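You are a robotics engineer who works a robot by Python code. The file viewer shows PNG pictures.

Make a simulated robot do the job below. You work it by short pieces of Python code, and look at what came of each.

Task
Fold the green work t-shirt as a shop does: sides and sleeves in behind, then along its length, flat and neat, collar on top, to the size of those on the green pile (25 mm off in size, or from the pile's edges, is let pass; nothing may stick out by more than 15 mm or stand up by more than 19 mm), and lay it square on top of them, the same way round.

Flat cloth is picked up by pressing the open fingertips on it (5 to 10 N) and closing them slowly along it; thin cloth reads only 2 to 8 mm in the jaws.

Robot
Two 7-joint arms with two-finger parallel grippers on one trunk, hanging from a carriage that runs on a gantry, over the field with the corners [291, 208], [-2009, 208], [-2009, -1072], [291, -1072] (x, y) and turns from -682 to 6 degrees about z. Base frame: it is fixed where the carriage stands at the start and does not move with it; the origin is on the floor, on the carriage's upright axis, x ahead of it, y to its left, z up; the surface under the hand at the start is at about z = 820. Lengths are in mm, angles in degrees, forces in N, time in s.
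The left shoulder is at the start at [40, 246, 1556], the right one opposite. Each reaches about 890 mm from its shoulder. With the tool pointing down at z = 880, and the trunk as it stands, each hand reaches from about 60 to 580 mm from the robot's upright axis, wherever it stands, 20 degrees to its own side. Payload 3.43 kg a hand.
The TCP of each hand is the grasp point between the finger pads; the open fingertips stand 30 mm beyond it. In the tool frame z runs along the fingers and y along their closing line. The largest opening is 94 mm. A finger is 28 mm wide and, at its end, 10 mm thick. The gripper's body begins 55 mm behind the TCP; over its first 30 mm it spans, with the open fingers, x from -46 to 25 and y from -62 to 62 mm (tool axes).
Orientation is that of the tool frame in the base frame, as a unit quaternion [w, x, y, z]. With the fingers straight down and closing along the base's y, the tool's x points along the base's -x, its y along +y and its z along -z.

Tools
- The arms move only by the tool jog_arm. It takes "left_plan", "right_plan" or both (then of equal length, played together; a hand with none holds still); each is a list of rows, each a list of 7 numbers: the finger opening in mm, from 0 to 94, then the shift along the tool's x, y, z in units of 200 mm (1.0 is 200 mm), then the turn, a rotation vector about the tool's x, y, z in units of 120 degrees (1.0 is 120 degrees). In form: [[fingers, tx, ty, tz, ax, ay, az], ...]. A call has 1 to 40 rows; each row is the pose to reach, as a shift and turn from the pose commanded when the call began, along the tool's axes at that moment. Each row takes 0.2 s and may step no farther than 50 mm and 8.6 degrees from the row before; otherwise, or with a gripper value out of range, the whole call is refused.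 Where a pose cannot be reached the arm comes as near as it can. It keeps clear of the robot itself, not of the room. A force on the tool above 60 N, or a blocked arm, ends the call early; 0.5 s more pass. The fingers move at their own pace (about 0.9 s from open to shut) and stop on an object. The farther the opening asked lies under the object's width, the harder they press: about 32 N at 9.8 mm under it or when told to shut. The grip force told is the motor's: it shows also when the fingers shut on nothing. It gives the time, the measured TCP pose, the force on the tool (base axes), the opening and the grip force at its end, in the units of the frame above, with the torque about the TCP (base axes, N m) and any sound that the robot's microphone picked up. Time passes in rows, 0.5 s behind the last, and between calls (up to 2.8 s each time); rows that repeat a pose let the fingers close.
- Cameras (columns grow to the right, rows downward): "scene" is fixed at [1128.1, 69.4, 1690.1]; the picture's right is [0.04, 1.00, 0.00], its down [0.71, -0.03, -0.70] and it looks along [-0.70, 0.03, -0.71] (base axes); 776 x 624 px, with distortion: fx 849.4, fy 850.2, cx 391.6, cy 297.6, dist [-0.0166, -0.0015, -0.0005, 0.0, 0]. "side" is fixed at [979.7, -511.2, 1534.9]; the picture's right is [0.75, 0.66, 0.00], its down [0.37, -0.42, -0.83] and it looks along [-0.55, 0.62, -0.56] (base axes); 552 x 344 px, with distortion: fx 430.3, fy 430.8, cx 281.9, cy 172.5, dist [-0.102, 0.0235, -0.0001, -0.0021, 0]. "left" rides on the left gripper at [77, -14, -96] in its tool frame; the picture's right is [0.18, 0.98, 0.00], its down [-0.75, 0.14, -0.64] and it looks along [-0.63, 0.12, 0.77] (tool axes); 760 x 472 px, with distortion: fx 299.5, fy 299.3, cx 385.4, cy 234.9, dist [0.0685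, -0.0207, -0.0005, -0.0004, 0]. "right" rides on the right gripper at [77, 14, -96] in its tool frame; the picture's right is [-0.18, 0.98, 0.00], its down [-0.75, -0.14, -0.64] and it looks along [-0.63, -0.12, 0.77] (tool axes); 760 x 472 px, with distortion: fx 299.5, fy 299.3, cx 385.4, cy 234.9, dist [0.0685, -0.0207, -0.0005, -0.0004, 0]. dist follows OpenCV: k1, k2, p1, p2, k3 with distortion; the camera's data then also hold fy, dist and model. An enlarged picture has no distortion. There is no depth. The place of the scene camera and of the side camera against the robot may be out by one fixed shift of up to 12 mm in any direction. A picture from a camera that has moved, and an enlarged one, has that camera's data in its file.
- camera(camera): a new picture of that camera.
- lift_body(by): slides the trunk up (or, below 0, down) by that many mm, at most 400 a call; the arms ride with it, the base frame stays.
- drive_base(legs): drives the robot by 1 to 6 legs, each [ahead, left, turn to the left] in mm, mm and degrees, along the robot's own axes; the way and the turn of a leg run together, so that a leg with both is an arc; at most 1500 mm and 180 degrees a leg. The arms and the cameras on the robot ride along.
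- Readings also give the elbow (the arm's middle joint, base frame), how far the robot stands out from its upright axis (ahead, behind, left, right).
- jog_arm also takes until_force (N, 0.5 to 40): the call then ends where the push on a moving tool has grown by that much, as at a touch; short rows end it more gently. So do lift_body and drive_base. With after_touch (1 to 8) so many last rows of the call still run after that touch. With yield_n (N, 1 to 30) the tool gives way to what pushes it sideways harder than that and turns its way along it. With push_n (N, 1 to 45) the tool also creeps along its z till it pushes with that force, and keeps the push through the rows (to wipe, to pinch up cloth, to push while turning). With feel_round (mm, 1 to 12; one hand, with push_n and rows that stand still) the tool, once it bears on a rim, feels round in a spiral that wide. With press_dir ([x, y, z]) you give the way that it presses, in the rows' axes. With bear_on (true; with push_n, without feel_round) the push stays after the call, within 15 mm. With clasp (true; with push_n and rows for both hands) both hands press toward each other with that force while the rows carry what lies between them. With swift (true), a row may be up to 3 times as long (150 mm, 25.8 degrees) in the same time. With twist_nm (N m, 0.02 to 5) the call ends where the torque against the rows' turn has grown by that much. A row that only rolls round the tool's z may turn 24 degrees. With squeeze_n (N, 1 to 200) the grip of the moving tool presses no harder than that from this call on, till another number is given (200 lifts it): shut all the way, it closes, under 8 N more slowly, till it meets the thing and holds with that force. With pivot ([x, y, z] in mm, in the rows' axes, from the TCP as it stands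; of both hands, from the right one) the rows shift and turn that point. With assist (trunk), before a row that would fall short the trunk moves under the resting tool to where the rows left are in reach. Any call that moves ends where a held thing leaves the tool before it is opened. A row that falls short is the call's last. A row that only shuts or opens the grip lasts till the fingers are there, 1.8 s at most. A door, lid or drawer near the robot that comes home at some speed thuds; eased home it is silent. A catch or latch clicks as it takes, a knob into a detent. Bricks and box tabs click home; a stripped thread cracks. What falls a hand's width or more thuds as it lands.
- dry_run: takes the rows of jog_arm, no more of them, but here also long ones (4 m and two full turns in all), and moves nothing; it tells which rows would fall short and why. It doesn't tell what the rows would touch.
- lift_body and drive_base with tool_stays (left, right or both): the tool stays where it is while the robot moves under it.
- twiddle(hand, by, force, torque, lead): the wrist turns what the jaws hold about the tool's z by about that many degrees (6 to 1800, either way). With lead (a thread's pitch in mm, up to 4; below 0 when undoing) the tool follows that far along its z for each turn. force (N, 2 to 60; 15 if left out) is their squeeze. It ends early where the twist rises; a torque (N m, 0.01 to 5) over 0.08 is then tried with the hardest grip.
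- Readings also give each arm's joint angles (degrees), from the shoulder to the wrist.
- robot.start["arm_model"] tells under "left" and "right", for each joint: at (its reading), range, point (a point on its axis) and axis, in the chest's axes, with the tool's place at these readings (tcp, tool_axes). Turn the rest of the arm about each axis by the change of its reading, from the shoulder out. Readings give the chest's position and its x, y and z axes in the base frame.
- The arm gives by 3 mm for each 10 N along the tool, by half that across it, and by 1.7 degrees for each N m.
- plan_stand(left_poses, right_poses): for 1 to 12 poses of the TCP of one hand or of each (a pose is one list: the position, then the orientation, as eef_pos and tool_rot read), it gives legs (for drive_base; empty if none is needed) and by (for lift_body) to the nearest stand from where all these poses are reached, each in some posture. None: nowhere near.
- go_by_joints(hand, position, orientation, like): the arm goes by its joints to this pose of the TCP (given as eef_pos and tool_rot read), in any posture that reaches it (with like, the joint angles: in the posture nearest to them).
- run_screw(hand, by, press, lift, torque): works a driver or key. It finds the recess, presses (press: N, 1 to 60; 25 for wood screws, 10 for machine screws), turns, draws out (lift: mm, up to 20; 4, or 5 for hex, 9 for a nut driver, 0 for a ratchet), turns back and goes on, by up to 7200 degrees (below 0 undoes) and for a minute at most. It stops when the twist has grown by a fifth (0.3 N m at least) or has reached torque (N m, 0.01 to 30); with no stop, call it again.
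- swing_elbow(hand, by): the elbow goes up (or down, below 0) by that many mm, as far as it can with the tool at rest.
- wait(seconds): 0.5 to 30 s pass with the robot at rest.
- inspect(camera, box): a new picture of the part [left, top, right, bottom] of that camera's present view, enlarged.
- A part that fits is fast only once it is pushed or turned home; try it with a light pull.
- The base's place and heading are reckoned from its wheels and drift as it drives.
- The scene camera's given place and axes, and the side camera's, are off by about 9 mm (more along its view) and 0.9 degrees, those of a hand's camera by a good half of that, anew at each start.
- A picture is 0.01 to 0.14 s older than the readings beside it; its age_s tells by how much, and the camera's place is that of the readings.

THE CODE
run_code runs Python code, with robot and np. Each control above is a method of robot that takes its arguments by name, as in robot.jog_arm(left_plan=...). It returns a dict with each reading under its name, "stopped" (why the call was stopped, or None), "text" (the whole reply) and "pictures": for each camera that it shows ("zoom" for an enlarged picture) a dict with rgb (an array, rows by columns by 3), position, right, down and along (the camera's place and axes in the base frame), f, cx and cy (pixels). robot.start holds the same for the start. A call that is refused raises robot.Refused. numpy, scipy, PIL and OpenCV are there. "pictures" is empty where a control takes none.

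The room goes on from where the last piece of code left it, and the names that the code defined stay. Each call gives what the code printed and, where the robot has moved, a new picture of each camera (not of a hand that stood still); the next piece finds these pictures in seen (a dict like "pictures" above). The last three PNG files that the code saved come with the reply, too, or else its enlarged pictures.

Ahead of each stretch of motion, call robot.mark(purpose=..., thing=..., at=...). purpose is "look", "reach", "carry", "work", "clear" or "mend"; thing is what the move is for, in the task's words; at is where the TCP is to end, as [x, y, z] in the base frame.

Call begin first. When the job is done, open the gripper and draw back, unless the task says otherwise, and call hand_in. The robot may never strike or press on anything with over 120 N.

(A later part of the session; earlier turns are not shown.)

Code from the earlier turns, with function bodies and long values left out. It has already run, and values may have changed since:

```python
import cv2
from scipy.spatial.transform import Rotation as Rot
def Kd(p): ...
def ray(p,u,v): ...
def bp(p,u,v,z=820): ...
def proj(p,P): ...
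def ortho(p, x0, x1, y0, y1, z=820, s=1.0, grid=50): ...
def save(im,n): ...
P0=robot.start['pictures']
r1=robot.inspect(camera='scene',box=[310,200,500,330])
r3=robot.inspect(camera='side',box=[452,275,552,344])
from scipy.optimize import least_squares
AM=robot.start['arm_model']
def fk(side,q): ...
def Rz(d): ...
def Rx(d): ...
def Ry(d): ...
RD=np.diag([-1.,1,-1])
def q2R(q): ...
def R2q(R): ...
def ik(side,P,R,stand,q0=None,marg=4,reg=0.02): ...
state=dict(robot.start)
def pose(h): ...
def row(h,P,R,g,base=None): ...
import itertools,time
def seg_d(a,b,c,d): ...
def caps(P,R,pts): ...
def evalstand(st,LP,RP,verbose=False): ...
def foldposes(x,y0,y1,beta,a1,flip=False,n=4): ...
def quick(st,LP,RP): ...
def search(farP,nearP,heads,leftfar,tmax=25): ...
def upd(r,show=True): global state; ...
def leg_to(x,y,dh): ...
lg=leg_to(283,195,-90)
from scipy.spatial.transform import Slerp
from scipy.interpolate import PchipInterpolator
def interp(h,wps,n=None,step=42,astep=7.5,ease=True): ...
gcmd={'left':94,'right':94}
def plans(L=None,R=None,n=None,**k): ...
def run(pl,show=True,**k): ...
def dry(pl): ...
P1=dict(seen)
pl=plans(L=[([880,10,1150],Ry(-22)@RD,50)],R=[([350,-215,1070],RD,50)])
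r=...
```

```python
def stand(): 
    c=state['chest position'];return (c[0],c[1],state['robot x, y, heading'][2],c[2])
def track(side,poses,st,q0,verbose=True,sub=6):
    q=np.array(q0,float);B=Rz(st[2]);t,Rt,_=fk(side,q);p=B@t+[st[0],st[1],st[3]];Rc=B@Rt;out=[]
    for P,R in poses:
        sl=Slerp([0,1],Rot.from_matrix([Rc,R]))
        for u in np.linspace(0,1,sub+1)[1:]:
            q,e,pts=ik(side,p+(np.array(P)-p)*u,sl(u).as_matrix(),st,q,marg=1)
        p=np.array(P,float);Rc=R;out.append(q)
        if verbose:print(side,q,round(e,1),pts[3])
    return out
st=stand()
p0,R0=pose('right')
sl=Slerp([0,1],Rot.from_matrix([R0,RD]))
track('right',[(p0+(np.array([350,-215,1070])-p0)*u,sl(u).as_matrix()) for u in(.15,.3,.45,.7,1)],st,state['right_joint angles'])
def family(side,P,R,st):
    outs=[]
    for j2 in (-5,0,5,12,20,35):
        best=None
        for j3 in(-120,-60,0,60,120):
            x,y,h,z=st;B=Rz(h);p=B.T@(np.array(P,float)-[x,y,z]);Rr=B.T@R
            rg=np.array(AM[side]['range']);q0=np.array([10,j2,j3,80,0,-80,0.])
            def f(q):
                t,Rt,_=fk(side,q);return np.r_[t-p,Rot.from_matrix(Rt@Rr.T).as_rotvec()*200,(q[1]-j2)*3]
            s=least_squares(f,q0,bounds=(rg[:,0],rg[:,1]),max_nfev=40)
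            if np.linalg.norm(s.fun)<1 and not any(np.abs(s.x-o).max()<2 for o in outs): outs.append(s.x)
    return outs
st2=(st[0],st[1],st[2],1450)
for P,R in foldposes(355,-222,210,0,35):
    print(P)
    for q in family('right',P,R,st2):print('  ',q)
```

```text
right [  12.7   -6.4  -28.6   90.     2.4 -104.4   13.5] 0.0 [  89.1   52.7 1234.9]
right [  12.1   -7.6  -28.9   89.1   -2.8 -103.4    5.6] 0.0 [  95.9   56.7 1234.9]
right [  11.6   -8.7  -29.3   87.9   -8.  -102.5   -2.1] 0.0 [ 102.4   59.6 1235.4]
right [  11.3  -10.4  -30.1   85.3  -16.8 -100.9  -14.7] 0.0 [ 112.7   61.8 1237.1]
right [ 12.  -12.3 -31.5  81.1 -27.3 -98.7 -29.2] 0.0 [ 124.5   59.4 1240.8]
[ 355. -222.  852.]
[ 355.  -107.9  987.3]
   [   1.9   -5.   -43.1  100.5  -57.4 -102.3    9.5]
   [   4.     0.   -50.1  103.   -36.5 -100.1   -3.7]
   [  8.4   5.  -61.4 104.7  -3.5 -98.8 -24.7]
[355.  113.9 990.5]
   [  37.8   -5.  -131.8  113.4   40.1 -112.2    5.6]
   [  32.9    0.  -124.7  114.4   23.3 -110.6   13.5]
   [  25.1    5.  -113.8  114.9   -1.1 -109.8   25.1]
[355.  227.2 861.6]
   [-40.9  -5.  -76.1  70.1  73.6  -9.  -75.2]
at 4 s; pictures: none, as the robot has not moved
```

```python
AX={s:np.array(AM[s]['axis'])/np.linalg.norm(AM[s]['axis'],axis=1)[:,None] for s in AM}
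PT={s:np.array(AM[s]['point']) for s in AM};AT={s:np.array(AM[s]['at']) for s in AM};RG=np.array(AM['left']['range'])
def fkb(side,Q):
    N=len(Q);R=np.tile(np.eye(3),(N,1,1));t=np.zeros((N,3));pts=[];axs=[]
    for i in range(7):
        a=AX[side][i];p=PT[side][i];pts.append(R@p+t);axs.append(R@a)
        th=np.radians(Q[:,i]-AT[side][i])[:,None,None];K=np.array([[0,-a[2],a[1]],[a[2],0,-a[0]],[-a[1],a[0],0]])
        Ri=np.eye(3)+np.sin(th)*K+(1-np.cos(th))*(K@K)
        t=np.einsum('nij,nj->ni',R,p-Ri@p)+t;R=R@Ri
    return R@np.array(AM[side]['tcp'])+t,R@np.array(AM[side]['tool_axes']).T,np.stack(pts,1),np.stack(axs,1)
def stepb(side,Q,p,Rr,it=3,j2=None):
    for _ in range(it+1):
        t,Rt,pts,ax=fkb(side,Q)
        e=np.concatenate([p-t,Rot.from_matrix(Rr@Rt.transpose(0,2,1)).as_rotvec()*200],1)
        if _==it:break
        J=np.concatenate([np.cross(ax,t[:,None]-pts),ax*200],2).transpose(0,2,1)
        if j2 is not None:
            ex=np.zeros((len(Q),1,7));ex[:,0,1]=200;J=np.concatenate([J,ex],1);e2=np.concatenate([e,200*np.radians(j2-Q[:,1])[:,None]],1)
        else:e2=e
        dq=np.einsum('nji,nj->ni',J,np.linalg.solve(J@J.transpose(0,2,1)+25*np.eye(J.shape[1]),e2[...,None])[...,0])
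        dq=np.degrees(dq);dq*=np.minimum(1,25/np.maximum(1e-9,np.abs(dq).max(1)))[:,None]
        Q=np.clip(Q+dq,RG[:,0],RG[:,1])
    return Q,np.linalg.norm(e,axis=1),pts
def armscore(side,poses,S,j2s=(0,6,14,25,40)):
    S=np.array(S,float);n=len(S);SS=np.repeat(S,len(j2s),0);j2=np.tile(j2s,n).astype(float)
    Bt=Rot.from_euler('z',-SS[:,2:3],degrees=True).as_matrix();c=SS[:,[0,1,3]];sg=1 if side=='left' else -1
    loc=lambda P,R:(np.einsum('nij,nj->ni',Bt,np.array(P)-c),Bt@R)
    p,Rr=loc(*poses[0]);w=p-Rr[:,:,2]*190
    az=np.degrees(np.arctan2(sg*w[:,1]-246,w[:,0]-40));yaw=np.degrees(np.arctan2(-Rr[:,1,0],-Rr[:,0,0]))
    Q=np.tile([5,5,0,85,0,-85,0.],(len(SS),1));Q[:,2]=np.clip(az,-140,140);Q[:,6]=(-sg*(sg*az-yaw)*-1+180)%360-180
    Q[:,6]*=J7S[side]
    Q,e,pts=stepb(side,Q,p,Rr,25,j2);Q0=Q.copy();m=np.full(len(Q),99.)
    for k,(P,R) in enumerate(poses):
        p,Rr=loc(P,R);Q,e,pts=stepb(side,Q,p,Rr,3)
        mm=np.minimum(np.minimum(Q-RG[:,0],RG[:,1]-Q).min(1),(Q[:,1]+6)*1.5)
        mm=np.minimum(mm,(Q[:,3]-15)/2)
        for a in (pts[:,4],pts[:,5],(pts[:,3]+pts[:,4])/2,p):
            d=np.linalg.norm(a-np.stack([0*a[:,0],np.clip(a[:,1],-130,130),np.maximum(a[:,2],-50)],1),axis=1)-160
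            mm=np.minimum(mm,d/3)
        mm=np.minimum(mm,(pts[:,3,2]+c[:,2]-940)/3)
        m=np.minimum(m,np.where(e>3,-e,mm))
    m=m.reshape(n,-1);b=m.argmax(1)
    return m.max(1),Q0.reshape(n,-1,7)[np.arange(n),b],Q.reshape(n,-1,7)[np.arange(n),b]
J7S={'left':1,'right':1}
def yawof(side,q):
    R=fk(side,q)[1];return np.degrees(np.arctan2(-R[1,0],-R[0,0]))
for s in AM: print(s,yawof(s,[0,0,0,90,0,-90,20]),yawof(s,[0,0,20,90,0,-90,0]))
J7S={'left':-1,'right':-1}
def search2(LPs,RPs,heads,xs=(120,170,220,285),ys=range(-400,201,50),zs=(1330,1390,1450,1510),top=6):
    S=list(itertools.product(xs,ys,heads,zs))
    def best(side,PPs):
        o=[armscore(side,PP,S) for PP in PPs];m=np.stack([a[0] for a in o]);return m.max(0),m.argmax(0),o
    ml,il,ol=best('left',LPs);mr,ir,orr=best('right',RPs);m=np.minimum(ml,mr)
    for i in np.argsort(-m)[:top]:print(S[i],round(ml[i],1),round(mr[i],1),il[i],ir[i],ol[il[i]][1][i],orr[ir[i]][1][i])
t0=time.time()
far=[foldposes(865,-88,76,b,30,n=10) for b in(0,20)];near=[foldposes(355,-222,210,0,30,n=14)]
search2(far,near,[-110,-90,-70,-50,-30],ys=range(0,201,50));print(time.time()-t0)
search2(near,far,[5,30,50,70,90,110],ys=range(-300,101,50));print(time.time()-t0)
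```

```text
left 19.997902288897745 19.997902287124685
right -19.998282769027675 -19.998282476453273
(285, 200, -70, 1450) 29.0 0.2 1 0 [  6.1  25.   -8.5  73.  -18.1 -70.2  94.9] [  6.3  -0.  -22.6  77.4 -19.5 -82.8 -28.1]
(285, 200, -50, 1510) 3.0 -2.9 1 0 [ 36.1  -0.  -24.1  21.1   7.3 -47.7  64.9] [ -5.5   6.   -7.5  80.5 -18.5 -73.4 -24.2]
(285, 200, -70, 1510) 21.4 -5.3 1 0 [ 11.7  25.  -17.9  57.9 -14.3 -59.4  97.2] [  9.8  -0.  -26.3  63.7 -14.1 -72.  -30.5]
(220, 200, -50, 1450) 8.4 -7.7 1 0 [ 36.9   6.  -20.3  31.8   2.4 -56.8  62.3] [ -1.5  -0.  -12.2  85.6   3.2 -84.1 -40.9]
(285, 150, -70, 1450) 27.6 -9.0 1 0 [ -3.1  25.   -2.1  81.  -16.6 -70.3  90.9] [ -1.1   0.  -29.5  85.    5.2 -84.  -45.7]
(285, 200, -50, 1450) 16.8 -9.7 1 0 [ 32.6  14.  -38.3  48.6 -22.2 -62.9 100.2] [ -9.6  -0.   -6.1  93.6   9.6 -83.9 -53.6]
2.0114357471466064
(285, -100, 50, 1450) -4.0 17.1 0 1 [   0.    21.1 -103.3  103.6   25.   -82.2   27.4] [-14.6  14.    7.3  92.3  -1.4 -65.4  49.4]
(285, -50, 50, 1450) -6.2 20.2 0 1 [   0.1   18.2 -106.7  101.2   25.   -83.    30.8] [-18.9  40.   -5.8  93.6 -28.9 -55.8  99. ]
(285, 0, 70, 1450) -6.6 19.9 0 1 [  -7.7   -3.4 -121.1   76.4   29.7  -82.    21.4] [-46.1  14.   34.   99.5 -24.5 -47.7  77. ]
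(285, -50, 70, 1450) -8.8 18.9 0 1 [   0.5   20.1 -112.6  101.9   25.   -83.2   16.4] [-40.6  14.   30.6 100.1 -21.9 -53.6  75.6]
(220, -50, 30, 1390) -9.4 2.0 0 1 [  0.1   0.2 -93.9  93.3  13.7 -89.9  50.3] [  7.7  14.   -2.4  81.7 -11.3 -71.6  44. ]
(285, -50, 30, 1450) -10.1 -0.2 0 1 [  -3.    -3.4 -101.3   80.    25.   -83.    46.3] [  3.9  25.  -19.7  81.8 -19.9 -62.5  71.6]
6.349539279937744
at 4 s; pictures: none, as the robot has not moved
```

```python
far=[foldposes(865,-88,76,b,30,n=10) for b in(0,20)];near=[foldposes(355,-222,210,b,30,n=14) for b in (0,15,30)]
search2(far,near,[-100,-90,-80,-70,-60,-50],ys=range(50,201,50),xs=(220,255,285),zs=(1390,1420,1450,1480,1510),top=8)
print('fold2')
far2=[foldposes(865,366,202,b,30,n=10) for b in(0,20)];near2=[foldposes(360,470,95,b,30,n=14) for b in (0,15,30)]
search2(far2,near2,[-120,-110,-100,-90,-80,-70],ys=range(100,201,50),xs=(220,255,285),zs=(1390,1420,1450,1480,1510),top=5)
search2(near2,far2,[5,30,50,70,90],ys=range(-100,201,50),xs=(220,255,285),zs=(1390,1420,1450,1480,1510),top=5)
search2(near2,far2,[5],ys=range(100,201,50),xs=(220,255,285),zs=(1330,1360,1390,1420,1450,1480),top=3)
```

```text
(285, 150, -80, 1510) 21.4 22.6 1 2 [-11.   25.    4.4  74.  -11.3 -60.1  91. ] [ 13.5  14.  -45.9  65.9 -40.1 -29.2   0.2]
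(285, 200, -70, 1510) 21.4 21.0 1 2 [ 11.7  25.  -17.9  57.9 -14.3 -59.4  97.2] [  8.1  14.  -26.3  65.3 -43.1 -32.2  -6.8]
(285, 200, -80, 1510) 25.9 20.4 1 2 [ -2.2  25.   -0.2  66.8 -10.7 -60.9  91.4] [ 25.5  14.  -57.   55.7 -40.6 -19.2   8.1]
(285, 100, -90, 1510) 21.5 18.0 0 2 [-19.8  25.   36.1  67.2 -54.8 -50.4 106.6] [  7.9   6.  -42.3  65.9 -40.3 -37.3 -12.9]
(285, 150, -90, 1510) 19.9 18.0 0 2 [-11.8  25.   34.9  62.4 -52.5 -54.9 103.6] [ 20.4   6.  -52.5  55.6 -42.2 -27.8  -3.4]
(255, 200, -70, 1480) 23.2 18.0 1 2 [ 10.7  25.   -9.9  61.4 -14.8 -62.9  90.5] [  5.    6.  -15.5  69.9 -45.3 -43.7 -13.5]
(285, 150, -80, 1480) 20.4 18.0 1 2 [-13.5  25.    8.   80.8 -15.3 -64.7  92.7] [  3.4   6.  -24.1  72.9 -46.  -44.3 -13.9]
(285, 200, -80, 1480) 25.6 18.0 1 2 [ -4.9  25.    3.5  74.2 -13.7 -65.8  92. ] [ 12.4   6.  -25.5  63.  -48.1 -40.4 -12.2]
fold2
(255, 200, -90, 1510) 11.9 15.2 0 2 [  1.7  14.  125.9  61.2  28.1 -69.3 -61.7] [ -26.2    6.  -109.8   56.7   36.8  -22.   -10.9]
(255, 200, -80, 1480) 13.6 11.6 0 2 [  22.1   25.   130.6   66.2   61.7  -52.1 -110.2] [ -31.6    5.5 -103.2   57.8   46.5  -19.6  -14.9]
(285, 200, -80, 1480) 10.4 18.7 0 2 [  26.    25.   136.6   72.4   62.3  -49.3 -119.2] [-34.3  13.2 -98.6  63.9  47.3 -15.  -19.4]
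(285, 200, -80, 1450) 9.9 18.0 0 2 [  27.2   25.   133.3   77.6   70.2  -51.1 -125.6] [ -23.6    6.  -120.1   67.3   51.1  -32.8   -6.7]
(285, 200, -90, 1510) 9.7 21.9 0 2 [  6.2  14.  131.3  65.4  38.4 -67.3 -77.4] [ -26.4   13.3 -108.5   61.7   38.8  -19.7  -13.3]
(285, 100, 70, 1510) 20.6 23.7 2 1 [ 11.9  25.  -52.2  74.9 -33.3 -24.7  13.3] [  7.   25.  -14.   62.4 -12.2 -60.2  93.6]
(285, 50, 70, 1480) 20.4 22.5 2 1 [  6.   14.  -23.4  72.7 -46.9 -37.2  -3.6] [ 14.5  25.  -17.5  60.1 -18.2 -63.8  99.7]
(285, 200, 90, 1510) 22.0 20.3 2 0 [ 10.5  14.  -60.9  74.1 -34.1 -32.2   2. ] [-23.2  25.   36.4  68.9 -55.2 -48.2 107.5]
(285, 100, 70, 1480) 20.1 27.6 2 1 [ -1.7  14.  -23.8  80.8 -43.5 -39.8  -4.5] [  4.   25.   -9.4  70.2 -13.8 -65.6  92.2]
(255, 50, 70, 1480) 20.8 20.0 2 1 [ 10.4  14.  -31.1  70.  -44.  -35.2   0.9] [ 16.9  25.  -15.1  54.9 -17.2 -61.3  94.9]
(285, 200, 5, 1420) -56.2 -65.0 0 1 [-56.1   0.    5.3 124.2 -11.8 -67.8   2.9] [ 55.1  26.  -93.6  60.4 -79.1 -34.8 154.1]
(285, 200, 5, 1450) -31.0 -77.7 0 1 [-51.   25.   -7.7 118.1 -19.8 -61.9  37.1] [ 30.7  -5.3 -36.7  48.3 -24.5 -78.3  76.4]
(220, 200, 5, 1390) -83.5 -84.3 0 1 [-29.6   5.8 -20.1 120.   84.  -84.8 -93.2] [ 37.4  -7.4 -32.6  46.7 -24.8 -76.5  72.3]
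at 4 s; pictures: none, as the robot has not moved
```

```python
st=stand()
for h in (st[2],-83):
  for z in (1480,1510,1556):
    S=[(st[0],st[1],h,z)]
    print(h,z,[ (np.round(armscore('left',f,S)[0][0],1)) for f in far+far2],[np.round(armscore('right',f,S,j2s=(0,3,6,10,14,25))[0][0],1) for f in near[1:]+near2[1:]])
RL=Ry(-30)@RD
track('right',[([305,-222,980],RL)],st,state['right_joint angles'])
track('left',[([880,10,1150],Ry(-22)@RD)],st,state['left_joint angles'])
pl=plans(L=[([880,10,1150],Ry(-22)@RD,50)],R=[([300,-222,1000],RL,50)]);dry(pl)
```

```text
-89.6 1480 [np.float64(17.0), np.float64(17.8), np.float64(5.4), np.float64(-14.6)] [np.float64(-22.2), np.float64(15.9), np.float64(-15.8), np.float64(19.9)]
-89.6 1510 [np.float64(19.3), np.float64(19.4), np.float64(9.7), np.float64(-10.9)] [np.float64(-60.7), np.float64(13.5), np.float64(-14.5), np.float64(20.3)]
-89.6 1556 [np.float64(14.3), np.float64(22.4), np.float64(10.4), np.float64(-6.0)] [np.float64(-83.2), np.float64(-4.8), np.float64(-6.8), np.float64(13.9)]
-83 1480 [np.float64(20.3), np.float64(23.4), np.float64(9.9), np.float64(-8.0)] [np.float64(-8.0), np.float64(18.2), np.float64(-19.2), np.float64(19.0)]
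-83 1510 [np.float64(19.0), np.float64(24.2), np.float64(10.4), np.float64(-11.1)] [np.float64(-28.3), np.float64(18.8), np.float64(-16.6), np.float64(15.9)]
-83 1556 [np.float64(11.7), np.float64(20.3), np.float64(11.1), np.float64(-6.8)] [np.float64(-65.3), np.float64(10.2), np.float64(-5.9), np.float64(3.1)]
right [  4.6 -15.    1.2  72.4 -49.2 -70.1 -42.2] 0.0 [ 123.1   95.7 1231.9]
left [-23.    5.1  43.8 122.1  26.9 -94.6  25.1] 0.0 [ 578.6  266.7 1237.9]
dry: right hand would fall short: row 8, 9, 10, 11, 12, 13, 14, 15, 16 (row 8: the arm would meet the robot's body; short by 12.0 mm and 9.0 degrees; another posture of the arm reaches the last pose; with assist the robot looks for a place from which the rows are in reach)
at 4 s; pictures: scene, side
```

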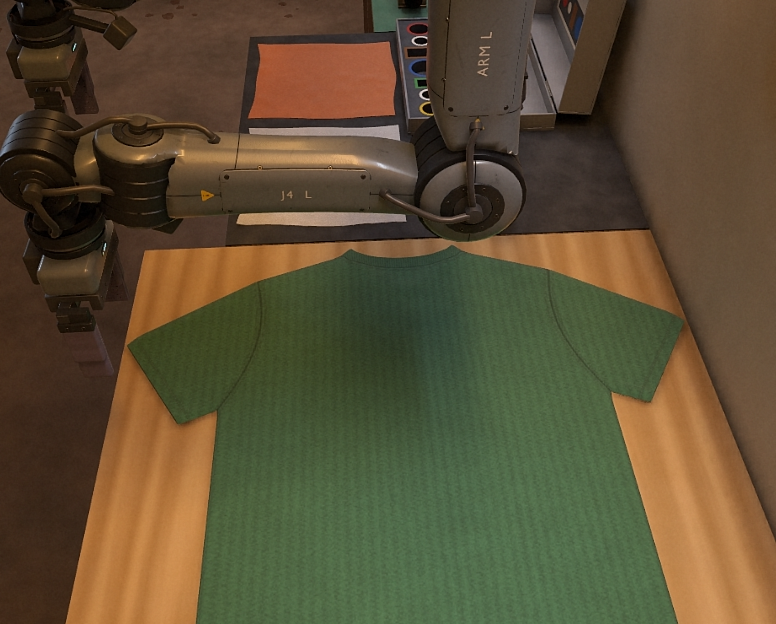

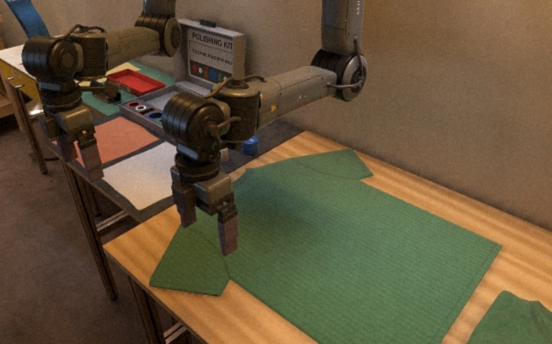

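```python
pl=plans(L=[([880,10,1150],Ry(-22)@RD,60)])
if dry(pl):
    robot.mark(purpose='reach',thing='green t-shirt hem (seeing the green pile on the way)',at=[880,10,1150])
    r=run(pl)
```

```text
dry: every row is in reach
t 8.1 stopped None base [280.4, 195.3, -89.6] chest [281.5, 194.5, 1555.7]
left [880.4, 10.1, 1149.9] [0.192, -0.001, 0.981, -0.001] F [0.8, -1.6, -2.0] open 59.9 grip 0.0 q [-23.1, 5.1, 43.6, 122.1, 27.3, -94.5, 25.0]
right [248.3, -266.9, 1109.2] [-0.001, 0.705, 0.71, 0.001] F [-0.2, -0.2, -1.5] open 94.0 grip 0.1 q [13.5, -5.2, -28.4, 90.7, 7.5, -105.3, 21.5]
["left joints allow a turn about the tool's z of: [250.0, -170.0]"]
at 8 s; pictures: scene, left, side
```

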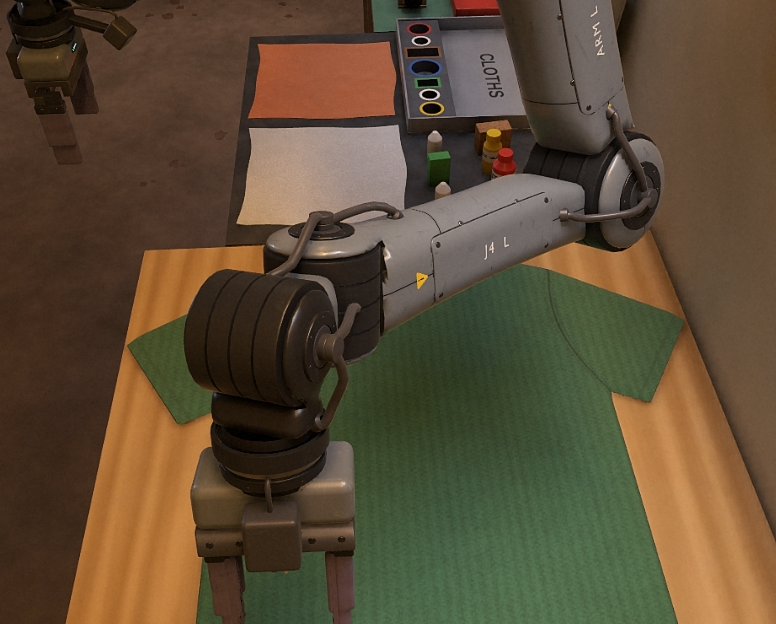

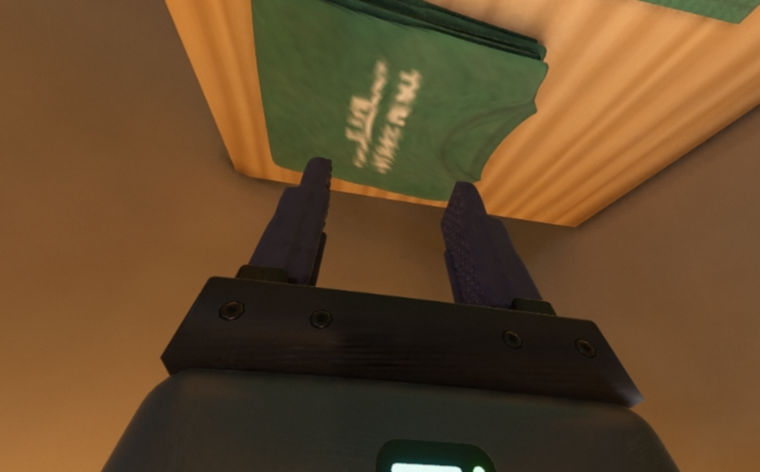

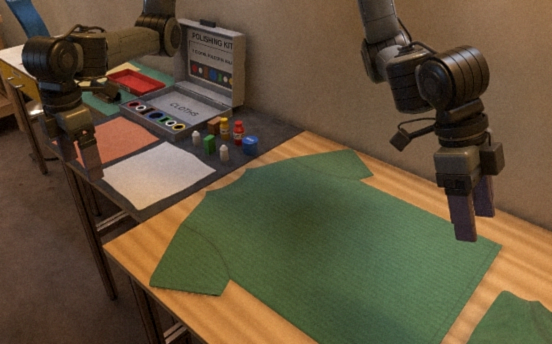

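```python
P2=dict(seen)
Z2=robot.inspect(camera='left',box=[225,0,575,217])['pictures']['zoom']
Z2b=robot.inspect(camera='left',box=[420,0,580,100])['pictures']['zoom']
print({k:v for k,v in Z2.items() if k!='rgb'})
save(Z2['rgb'],'a.png');save(Z2b['rgb'],'b.png')
save(ortho(Z2,870,1320,-220,320,z=860,s=1.8),'o1.png')
```

```text
{'position': array([ 772.3,   -4. , 1210.1]), 'right': array([-0.2,  1. , -0.1]), 'down': array([0.5, 0.1, 0.9]), 'along': array([ 0.9,  0.1, -0.5]), 'f': 663.8, 'cx': 349.1, 'cy': 507.6, 'age_s': 0.111}
at 8 s; pictures: a.png, b.png, o1.png
```

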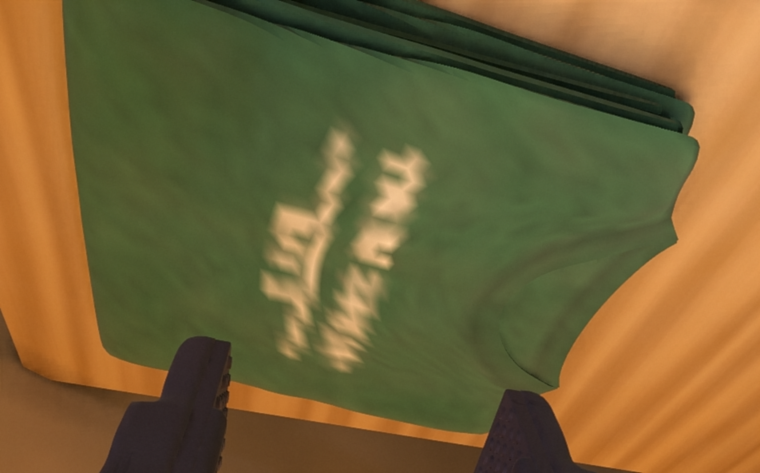

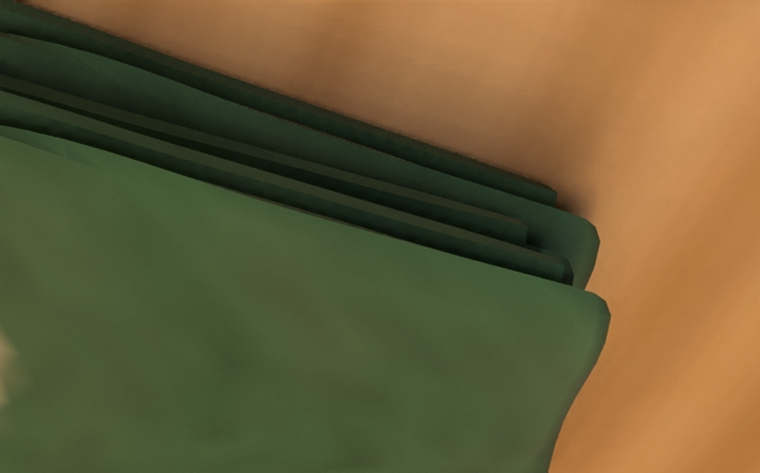

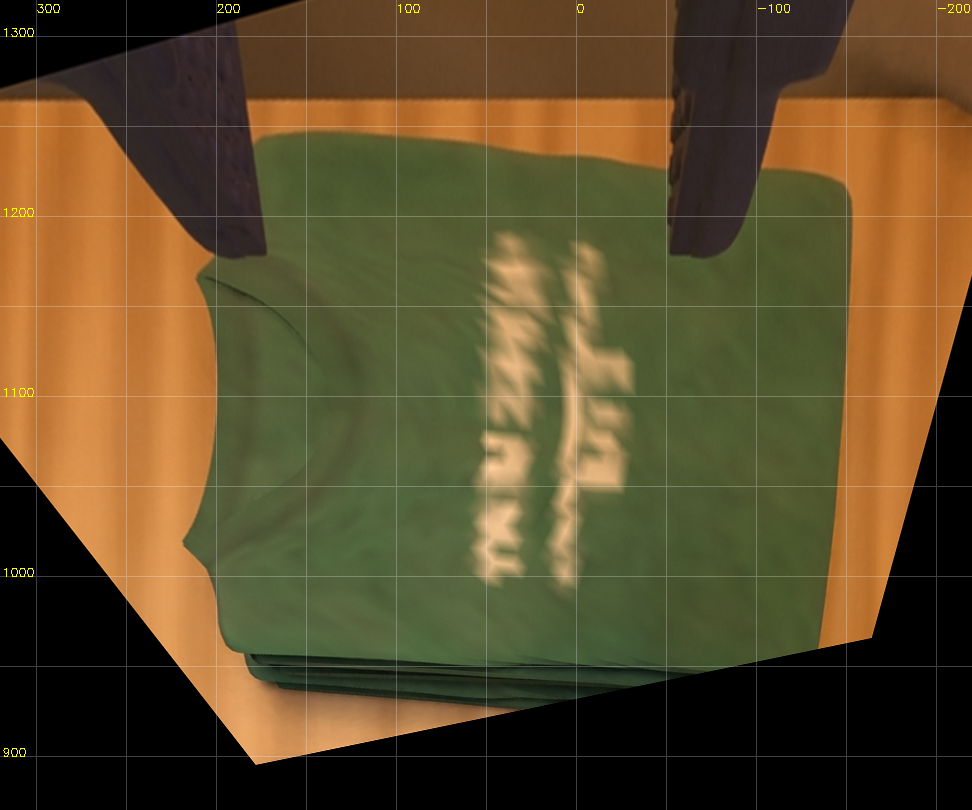

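```python
def green(im):
    f=im.astype(np.float32);return (f[...,1]-f[...,0])/(f[...,1]+f[...,0]+10)
def sub(p,u,v,w=4,ch='g'):
    g=green(p['rgb'])*400 if ch=='g' else cv2.cvtColor(p['rgb'],cv2.COLOR_RGB2GRAY).astype(np.float32)
    g=cv2.GaussianBlur(g.astype(np.float32),(0,0),0.7)
    c=cv2.cornerSubPix(g,np.array([[[u,v]]],np.float32),(w,w),(-1,-1),(3,40,0.01))[0,0]
    return (float(c[0]),float(c[1])) if np.hypot(c[0]-u,c[1]-v)<3 else (u,v)
OBS=[]
def add(cam,p,ep,d):
    for n,(u,v) in d.items():
        uv=sub(p,u,v,ch='t' if n[0]=='t' else 'g') if n[0] not in 'pf' else (u,v)
        OBS.append((cam,p,ep,n,uv))
add('scene',P0['scene'],0,dict(nkR=(350,249),nkL=(453,245),sR1=(128,346),sR2=(179,423),apR=(217,411),sL1=(684,321),sL2=(651,402),apL=(612,392),tR=(144,251),tL=(650,230)))
add('side',P0['side'],0,dict(nkR=(207,192),nkL=(246,169),sR1=(150,285),sR2=(220,295),apR=(229,280),hemL=(502,245),tR=(103,246),sL2=(374,176),sL1=(352,150),pN=(452+455/5.52*1.0*(5.52/4.51)*0+0,0)))
OBS.pop()
add('left',P0['left'],0,dict(apR=(18,98),apL=(478,181),sL1=(640,100)))
add('right',P0['right'],0,dict(sR2=(292,123),apR=(324,99),hemR=(390,310)))
add('left',P1['left'],1,dict(sR1=(222,105),sR2=(360,44),tR=(11,67)))
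add('right',P1['right'],1,dict(sR1=(498,21),tR=(320,67)))
add('left',P2['left'],1,dict(hemL=(739,23)))
zs=r3['pictures']['zoom']
add('side',zs,0,dict(pN=(455,134)));add('left',Z2,1,dict(pN=(678,240)))
add('side',r1 and robot.inspect(camera='side',box=[352,200,552,344])['pictures']['zoom'],0,{})
for o in OBS: print(o[0],o[2],o[3],np.round(o[4],1),bp(o[1],*o[4],821))
```

```text
scene 0 nkR [350.1 249.2] [159.8  45.7 821. ]
scene 0 nkL [451.9 245. ] [156.8 202.  821. ]
scene 0 sR1 [127. 345.] [ 342.9 -260.6  821. ]
scene 0 sR2 [177.9 423.6] [ 478.4 -173.   821. ]
scene 0 apR [216.3 410. ] [ 458.9 -126.8  821. ]
scene 0 sL1 [683.7 320.5] [328.8 513.4 821. ]
scene 0 sL2 [649.6 400.9] [467.4 429.2 821. ]
scene 0 apL [610.7 391. ] [449.1 382.6 821. ]
scene 0 tR [144.2 250.4] [ 149.5 -268.6  821. ]
scene 0 tL [649.5 229.3] [132.5 515.2 821. ]
side 0 nkR [206.5 191.2] [182.8  70.3 821. ]
side 0 nkL [247.2 168.4] [185.9 226.5 821. ]
side 0 sR1 [149.3 284.8] [ 351.6 -234.6  821. ]
side 0 sR2 [219.5 295.1] [ 485.5 -151.1  821. ]
side 0 apR [230.1 278.1] [ 467.1 -103.7  821. ]
side 0 hemL [501.5 245.4] [888.4 397.6 821. ]
side 0 tR [101.7 246. ] [ 163.9 -243.2  821. ]
side 0 sL2 [372.7 174.5] [486.8 450.  821. ]
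side 0 sL1 [351.9 148.6] [356.6 533.6 821. ]
left 0 apR [17.1 97.2] [ 479.1 -113.   821. ]
left 0 apL [477.  179.5] [479.5 380.3 821. ]
left 0 sL1 [640. 100.] [364.6 507.9 821. ]
right 0 sR2 [291.5 122.6] [ 497.5 -162.4  821. ]
right 0 apR [322.   97.9] [ 476.5 -115.3  821. ]
right 0 hemR [389.9 308.7] [ 898.9 -108.6  821. ]
left 1 sR1 [221.7 105.3] [ 366.1 -252.4  821. ]
left 1 sR2 [358.5  43.8] [ 498.9 -170.   821. ]
left 1 tR [10.  66.3] [ 177.5 -256.2  821. ]
right 1 sR1 [498.1  20.2] [ 370.  -243.8  821. ]
right 1 tR [318.8  67.2] [ 175.7 -250.2  821. ]
left 1 hemL [737.2  23.1] [901.3 378.4 821. ]
side 0 pN [455 134] [1011.7  278.6  821. ]
left 1 pN [678 240] [1045.2  243.9  821. ]
at 8 s; pictures: 024_zoom.png
```

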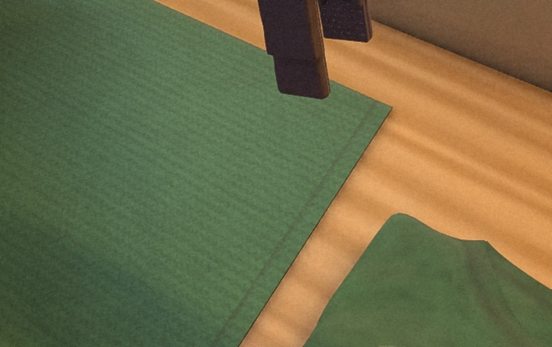

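```python
CAL={c:np.zeros(6) for c in('scene','side','left','right')}
def cor(p,cam,c=None):
    c=CAL[cam] if c is None else c
    A=np.stack([p['right'],p['down'],p['along']],1).astype(float)
    q=dict(p);q['position']=np.array(p['position'])+A@c[:3];A2=A@Rot.from_rotvec(c[3:],degrees=True).as_matrix()
    q['right'],q['down'],q['along']=A2.T;return q
FING=[('left',P0['left'],'left',robot.start,(12.5,-47,30),(293,153)),('left',P0['left'],'left',robot.start,(12.5,47,30),(488,188)),
      ('right',P0['right'],'right',robot.start,(12.5,-47,30),(286,184)),('right',P0['right'],'right',robot.start,(12.5,47,30),(505,141))]
for cam,p,h,s,t,uv in FING:
    print(uv,proj(p,np.array(s[h+'_eef_pos'])+q2R(s[h+'_tool_rot'])@np.array(t)))
def ba(ztab=(821,3),verbose=True):
    names=sorted({o[3] for o in OBS});eps=sorted({o[2] for o in OBS}-{0});cams=list(CAL)
    L0=np.array([np.mean([bp(o[1],*o[4],860 if n[0]=='p' else 821) for o in OBS if o[3]==n],0) for n in names])
    x0=np.r_[np.zeros(24),np.zeros(3*len(eps)),821,L0.ravel()]
    def un(x):
        return {c:x[6*i:6*i+6] for i,c in enumerate(cams)},{e:x[24+3*i:27+3*i] for i,e in enumerate(eps)},x[24+3*len(eps)],dict(zip(names,x[25+3*len(eps):].reshape(-1,3)))
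    def f(x):
        C,E,zt,L=un(x);r=[]
        for cam,p,ep,n,uv in OBS:
            P=L[n]
            if ep and cam in('left','right'):
                e=E[ep];P=Rz(e[2])@(P-[280,195,0])+[280+e[0],195+e[1],0]
            q=cor(p,cam,C[cam]);d=np.linalg.norm(P-q['position'])
            r+=list((proj(q,P)[0]-uv)/np.hypot(0.7,1.0*p['f']/d))
        for cam,p,h,s,t,uv in FING:
            r+=list((proj(cor(p,cam,C[cam]),np.array(s[h+'_eef_pos'])+q2R(s[h+'_tool_rot'])@np.array(t))[0]-uv)/4)
        for c in cams:
            k=1 if c in('scene','side') else 0.4
            r+=list(C[c][:3]/(8*k))+list(C[c][3:]/(0.6 if k==1 else 0.35))
        for e in eps:r+=list(E[e]/[3,3,0.3])
        r.append((zt-ztab[0])/ztab[1])
        for n in names:
            if n[0]!='p':r.append((L[n][2]-zt-(0 if n[0]=='t' else 2))/1.)
        return np.array(r)
    s=least_squares(f,x0,loss='soft_l1');C,E,zt,L=un(s.x);CAL.update(C)
    if verbose:
        print('cost',s.cost,'table',zt,E)
        for c in C:print(c,np.round(C[c],2).tolist())
        for n in names:print(n,L[n])
    return L,E
LM,EP=ba()
```

```text
(293, 153) [[284.4 152.5]]
(488, 188) [[485.2 186.4]]
(286, 184) [[282.1 183.9]]
(505, 141) [[484.4 148.8]]
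cost 15.261028060169814 table 821.05326222515 {1: array([ 1.4,  1. , -0.4])}
scene [2.75, 3.28, 4.21, -0.75, 0.18, 0.59]
side [5.8, 9.49, -6.19, -0.03, -0.56, -0.13]
left [-1.87, 0.77, -6.14, 0.21, 0.12, -0.04]
right [-4.18, -0.05, 7.56, -0.11, -0.27, 0.4]
apL [476.4 380.  823.1]
apR [ 478.1 -118.8  822.6]
hemL [891.7 380.3 823.1]
hemR [ 893.7 -116.   823.1]
nkL [192.9 206.1 823.2]
nkR [192.2  53.  823. ]
pN [1012.5  224.   858.7]
sL1 [360.8 509.  822.7]
sL2 [494.5 426.2 823.2]
sR1 [ 364.8 -249.2  823.2]
sR2 [ 498.  -165.3  823.5]
tL [170.3 512.  821.1]
tR [ 173.4 -255.9  821. ]
at 8 s; pictures: none, as the robot has not moved
```

```python
zc=cor(Z2,'left')
for z in(850,859,868):
    pts={n:bp(zc,u,v,z) for n,(u,v) in dict(nkN=(678,240),nkF=(559,387),cN=(698,140),eN1=(550,97),eN2=(400,58),eN3=(250,15),eF1=(470,433),eF2=(350,409),eF3=(240,385),eF4=(130,362),fo1=(100,335),fo2=(80,200),fo3=(63,10)).items()}
    print(z,{k:np.round(v[:2]).tolist() for k,v in pts.items()},np.linalg.norm(pts['nkN']-pts['nkF']))
zb=cor(Z2b,'left')
print('foot',bp(zb,556,190,824),bp(zb,20,0,824))
print('table far',bp(zc,22,368,821),bp(zc,640,468,821))
save(ortho(cor(P0['scene'],'scene'),130,800,-300,560,z=823,s=1.1),'o1.png')
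save(ortho(zc,870,1320,-220,320,z=859,s=1.8),'o2.png')
```

```text
850 {'nkN': [1020.0, 225.0], 'nkF': [1173.0, 218.0], 'cN': [959.0, 197.0], 'eN1': [955.0, 109.0], 'eN2': [952.0, 27.0], 'eN3': [949.0, -49.0], 'eF1': [1255.0, 169.0], 'eF2': [1249.0, 54.0], 'eF3': [1240.0, -46.0], 'eF4': [1233.0, -139.0], 'fo1': [1205.0, -160.0], 'fo2': [1077.0, -153.0], 'fo3': [966.0, -142.0]} 153.02062324132595
859 {'nkN': [1014.0, 219.0], 'nkF': [1163.0, 212.0], 'cN': [954.0, 192.0], 'eN1': [950.0, 106.0], 'eN2': [948.0, 26.0], 'eN3': [944.0, -48.0], 'eF1': [1243.0, 165.0], 'eF2': [1237.0, 52.0], 'eF3': [1228.0, -45.0], 'eF4': [1222.0, -136.0], 'fo1': [1194.0, -156.0], 'fo2': [1070.0, -149.0], 'fo3': [961.0, -138.0]} 149.23522044213396
868 {'nkN': [1008.0, 214.0], 'nkF': [1153.0, 207.0], 'cN': [950.0, 187.0], 'eN1': [945.0, 103.0], 'eN2': [943.0, 25.0], 'eN3': [940.0, -47.0], 'eF1': [1231.0, 160.0], 'eF2': [1225.0, 51.0], 'eF3': [1217.0, -44.0], 'eF4': [1210.0, -132.0], 'fo1': [1184.0, -152.0], 'fo2': [1062.0, -146.0], 'fo3': [956.0, -135.0]} 145.44981764294207
foot [950. 182. 824.] [937.2  39.2 824. ]
table far [1306.  -253.2  821. ] [1307.3  374.7  821. ]
at 8 s; pictures: o1.png, o2.png
```

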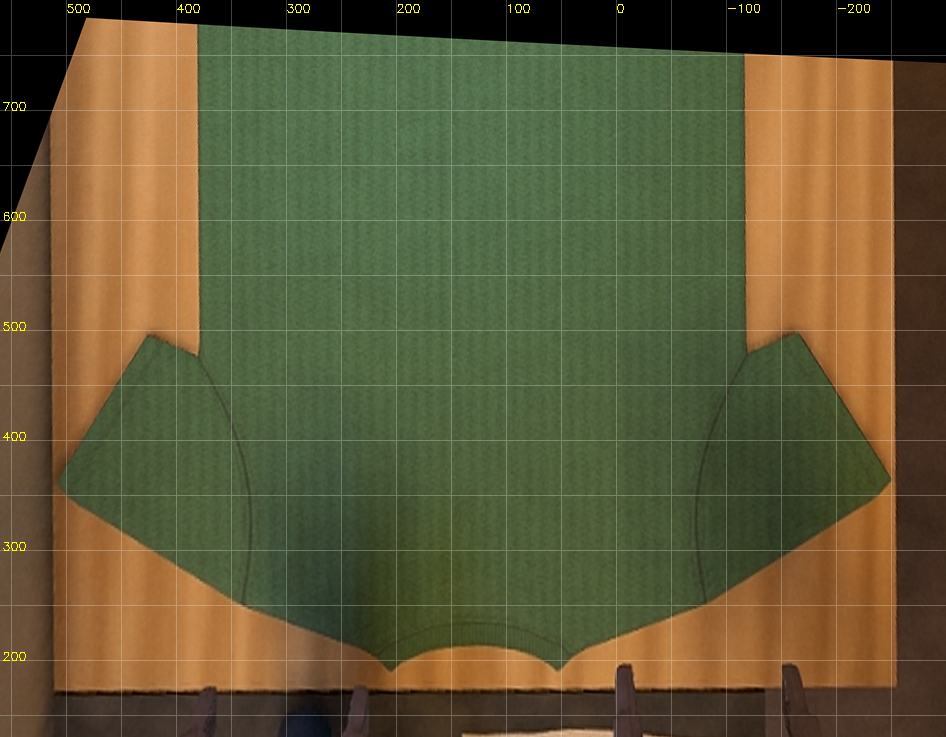

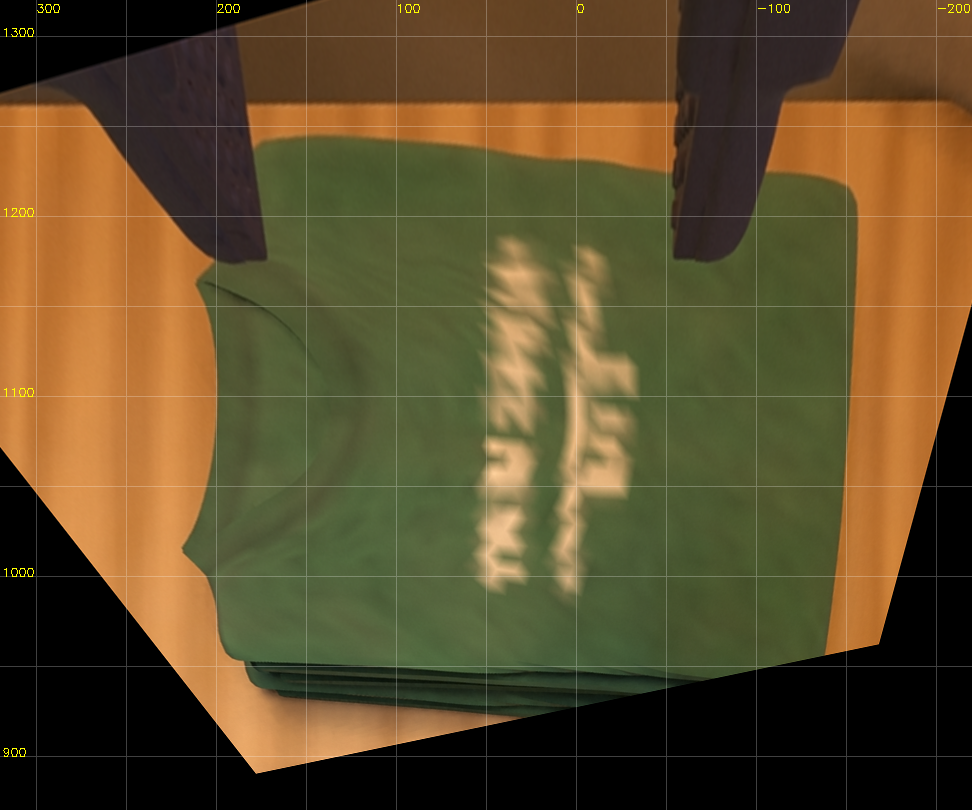

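```python
YC=130.5;HW=145;ZT=821
def tcp_from_tip(tip,R): return np.array(tip,float)-R[:,2]*30
def arc(x,y0,y1,beta,a1,n,z0=824,z1=836,hk=0.75,t0=0,t1=1):
    out=[]
    for t in np.linspace(t0,t1,n+1)[1:]:
        ym=(y0+y1)/2;r=(y0-y1)/2
        tip=np.array([x,ym+r*np.cos(np.pi*t),z0+(z1-z0)*t+hk*abs(r)*np.sin(np.pi*t)])
        R=Rx(-np.sign(y1-y0)*a1*t)@Ry(-beta)@RD
        out.append((tcp_from_tip(tip,R),R))
    return out
st=stand();st2=(st[0],st[1],st[2],1492)
Lg=[([872,-91,900],RD),([872,-91,852],RD)]+arc(872,-69,40,0,35,4)+[([872,40,950],RD),([872,350,950],RD),([872,350,852],RD)]+arc(872,330,220,0,35,3)
q=track('left',Lg,st2,state['left_joint angles'])
Rg=[([362,-215,900],RL),([362,-215,855],RL)]+arc(370,-190,160,30,35,6,z0=830)+[([362,250,950],RL),([362,470,950],RL),([362,470,855],RL)]+arc(370,450,100,30,35,4,z0=830)
fam=family('right',*Rg[0],st2)
for q0 in fam:
    if q0[1]>3 and abs(q0[4])<70: print('start',q0);track('right',Rg,st2,q0)
```

```text
left [  6.    4.2  52.3  77.   19.5 -83.6  17.8] 0.0 [ 577.9  102.8 1159.7]
left [  8.8   5.1  55.4  66.3  16.9 -74.8  17.8] 0.0 [ 584.2   87.7 1163.5]
left [  9.3  -3.4  72.   81.8   8.  -78.7   9.7] 0.0 [ 538.2   91.8 1158.1]
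left [ 17.4  -6.7  93.8  88.2  -3.4 -81.6  -0.8] 0.0 [ 520.    56.2 1166.9]
left [ 25.6  -1.7 116.   85.8 -13.7 -84.6 -12.7] 0.0 [ 546.7   22.2 1179.9]
left [ 27.3   6.5 131.4  76.  -19.9 -85.9 -21.6] 0.0 [ 590.3   22.1 1185.6]
left [ -1.8  -4.8  70.3  98.2   2.  -93.1  17.2] 0.0 [ 528.9  156.6 1151.8]
left [  0.3   0.6 121.6  92.4 -11.  -92.9 -21. ] 0.0 [ 558.1  171.3 1153.5]
left [ -3.5   2.1 118.4  73.2  -8.9 -76.5 -20.1] 0.0 [ 567.2  191.7 1155.9]
left [-10.6  -6.5  92.1  88.    5.3 -81.4  -7.7] 0.0 [ 520.4  220.1 1157.9]
left [-22.9  -1.2  61.4  88.   19.3 -86.9   9. ] 0.0 [ 547.7  274.4 1173.6]
left [-23.6  10.2  41.5  74.3  25.8 -89.4  21.4] 0.0 [ 607.3  267.1 1180.3]
start [ 24.8   5.  -49.3  62.3 -51.1 -34.4   5.9]
right [ 24.8   5.  -49.3  62.3 -51.1 -34.4   5.9] 0.0 [  30.8   -8.  1192.2]
right [ 26.    1.8 -51.7  50.4 -44.8 -28.3  -1.4] 0.0 [  50.3  -13.2 1195.3]
right [ 16.1  12.7 -52.4  82.7 -45.  -41.3   7.2] 0.0 [ -14.2   41.1 1174.5]
right [  8.8  20.  -57.9 103.3 -36.  -51.3   6.9] 0.0 [ -54.9   85.5 1171. ]
right [  7.   27.8 -79.3 115.5   0.3 -56.9 -10.9] 0.0 [ -94.9  107.9 1181. ]
right [   4.7   25.2 -102.4  112.5   43.9  -50.   -38. ] 0.0 [ -81.1  132.4 1173. ]
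right [  -2.2   20.4 -109.5   98.4   56.2  -36.3  -42.7] 0.0 [ -55.2  174.9 1164.8]
right [  -6.2   14.3 -110.8   77.8   57.1  -24.4  -35.8] 0.0 [ -19.9  199.5 1159.6]
right [  -8.8   25.  -101.2  109.1   28.1  -51.8  -20.2] 0.0 [ -80.2  207.  1176.7]
right [ -27.2   14.  -117.6   83.2   54.1  -34.8  -27.4] 0.0 [ -20.9  318.6 1200.3]
right [ -26.1    9.  -112.3   63.5   40.6  -25.3  -13. ] 0.0 [  10.1  312.3 1192.5]
right [ -18.7   22.4 -109.1   99.9   34.8  -45.   -18.4] 0.0 [ -67.3  266.  1188.1]
right [-18.1  27.8 -79.1 117.2 -16.6 -58.5   8.5] 0.0 [ -96.2  243.5 1191.7]
right [ -7.6  16.7 -55.  103.  -66.6 -46.2  39.3] 0.0 [ -37.5  178.1 1160.7]
right [  3.    8.5 -52.3  71.3 -66.9 -31.4  28. ] 0.0 [  10.2  116.  1154.7]
at 8 s; pictures: none, as the robot has not moved
```

```python
def summ(side,poses,st,q0):
    Q=np.array(track(side,poses,st,q0,False,3));t=fk(side,Q[-1])[0]
    return 'min',Q.min(0),'max',Q.max(0)
for b in (0,20):
    Rb=Ry(-b)@RD
    Lg=[([872,-91,900],Rb),([872,-91,852],Rb)]+arc(872,-69,40,b,35,4)
    print(b,'from now',*summ('left',Lg,st2,state['left_joint angles']))
    for q0 in family('left',*Lg[0],st2):
        if q0[1]>3:print(b,q0,*summ('left',Lg,st2,q0))
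for q0 in family('right',[355,-215,915],RL,st2):print(q0,*summ('right',Rg[:8],st2,q0))
```

```text
0 from now min [  5.8  -6.7  52.4  66.3 -20.4 -85.8 -21.2] max [ 27.2   6.5 131.5  88.2  18.7 -74.9  18.5]
0 [  3.7   5.   53.7  77.8   0.1 -84.   35.6] min [  3.7  -5.9  53.6  67.1 -41.3 -84.   -1.4] max [ 23.5   6.9 132.4  87.2   0.1 -75.7  35.6]
0 [  0.6  12.   54.6  73.2 -44.3 -80.7  78.3] min [-10.5   3.9  47.   63.  -71.5 -80.7  62.9] max [  0.6  16.   89.   79.8 -36.8 -40.9  78.3]
0 [ -2.1  20.   47.7  68.3 -62.2 -73.1 101.7] min [-23.4   9.8  38.7  59.4 -65.4 -73.1  77.4] max [ -2.1  23.2  67.8  80.  -49.5 -22.4 101.7]
0 [ 69.3  20.  136.5  72.4  47.6  -7.9 -98. ] min [  35.6   20.   136.5   61.1   43.9  -63.1 -128.4] max [ 69.3  33.3 146.   81.5  72.4  -6.  -93.4]
0 [ -7.7  35.   27.   65.6 -69.8 -52.8 127.2] min [-37.7  19.2  20.8  56.4 -69.8 -52.8  95.1] max [ -5.2  35.   45.2  82.  -48.7  -4.8 127.2]
20 from now min [ -8.6 -14.1  34.7  74.  -47.7 -68.6  32.2] max [ -3.3   5.   87.7  95.9  24.6 -31.4  49.7]
20 [ -6.5   5.   34.6  84.3  24.5 -68.6  32.3] min [ -8.6 -14.   34.6  74.  -47.7 -68.6  32.3] max [ -3.4   5.   87.6  95.9  24.5 -31.4  49.8]
20 [-12.7  12.   30.1  85.5   3.5 -70.8  59.7] min [-24.9  -6.6  27.9  75.  -36.9 -70.8  59.7] max [-10.1  12.8  64.   95.6   4.4 -20.1  68.9]
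20 [-16.3  20.   26.3  84.9 -17.8 -69.7  86.5] min [-39.2   5.3  20.1  74.7 -22.5 -69.7  86.5] max [-13.9  22.1  41.7  95.6 -12.8 -12.   90. ]
20 [-18.4  35.   15.3  82.2 -40.7 -62.5 122.4] min [-51.9  25.4   6.1  72.8 -40.7 -62.5 112.4] max [-14.8  36.1  18.3  96.   -0.1  -8.1 122.4]
[ 12.1  -5.  -22.1  66.7 -53.  -54.8 -16.5] min [-22.7  -5.7 -84.7  51.4 -49.2 -58.9 -57.2] max [ 16.   23.6 -24.  115.5  43.6 -11.3 -18.6]
[ 16.5   0.  -31.7  66.1 -54.9 -47.5  -5.9] min [-16.8  -2.4 -94.   50.6 -51.3 -56.8 -52.1] max [ 19.6  25.1 -33.3 115.5  48.8 -15.5  -7.9]
[ 22.1   5.  -43.7  66.2 -54.6 -38.9   4.9] min [  -9.5    0.9 -105.5   50.3  -51.5  -56.9  -45.7] max [ 24.2  27.2 -45.  115.5  54.6 -21.4   3.4]
[ 36.5  12.  -71.1  68.1 -48.1 -22.   25.7] min [   7.7    5.4 -134.9   51.7  -46.1  -57.5  -28.2] max [ 36.3  28.3 -72.1 115.5  67.3 -15.2  25.3]
at 8 s; pictures: none, as the robot has not moved
```

```python
def gbj(h,P,R,like):
    r=robot.go_by_joints(hand=h,position=[float(v) for v in P],orientation=R2q(R),like=[float(v) for v in like]);return upd(r)
robot.mark(purpose='reach',thing='green t-shirt hem corner',at=[872,-91,915])
r=upd(robot.lift_body(by=-64),False)
ql=ik('left',[872,-91,915],RD,stand(),[1,10,55,77,-32,-84,66])[0];print(ql)
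r=gbj('left',[872,-91,915],RD,ql)
robot.mark(purpose='reach',thing='green t-shirt sleeve',at=[355,-215,920])
qr=ik('right',[355,-215,920],RL,stand(),[25,7,-50,67,-54,-35,10])[0];print(qr)
r=gbj('right',[355,-215,920],RL,qr)
```

```text
[  2.2   7.9  57.2  78.6 -33.3 -85.7  65.3]
t 11.4 stopped None base [280.4, 195.3, -89.6] chest [281.6, 194.6, 1491.7]
left [872.1, -91.1, 914.8] [0.002, 0.002, 1.0, -0.001] F [1.3, -1.3, -0.4] open 59.9 grip 0.1 q [2.1, 7.5, 56.9, 78.8, -30.8, -85.5, 63.0]
right [248.3, -266.8, 1045.2] [-0.001, 0.705, 0.71, 0.001] F [-2.5, 1.3, -1.2] open 94.0 grip 0.0 q [13.5, -5.2, -28.2, 90.8, 7.0, -105.3, 21.8]
[ 25.2   7.3 -49.5  67.5 -54.6 -35.3  10.8]
t 13.6 stopped None base [280.4, 195.3, -89.6] chest [281.6, 194.5, 1491.7]
left [872.0, -91.1, 914.8] [0.002, 0.002, 1.0, -0.001] F [0.6, 0.9, -1.8] open 59.9 grip 0.1 q [2.1, 7.5, 56.8, 78.9, -30.7, -85.5, 63.0]
right [355.0, -214.5, 920.4] [0.26, 0.0, 0.966, -0.002] F [-1.3, 1.5, -1.0] open 94.0 grip 0.1 q [25.2, 7.6, -49.9, 68.0, -54.2, -35.2, 11.1]
at 14 s; pictures: scene, right, left, side
```

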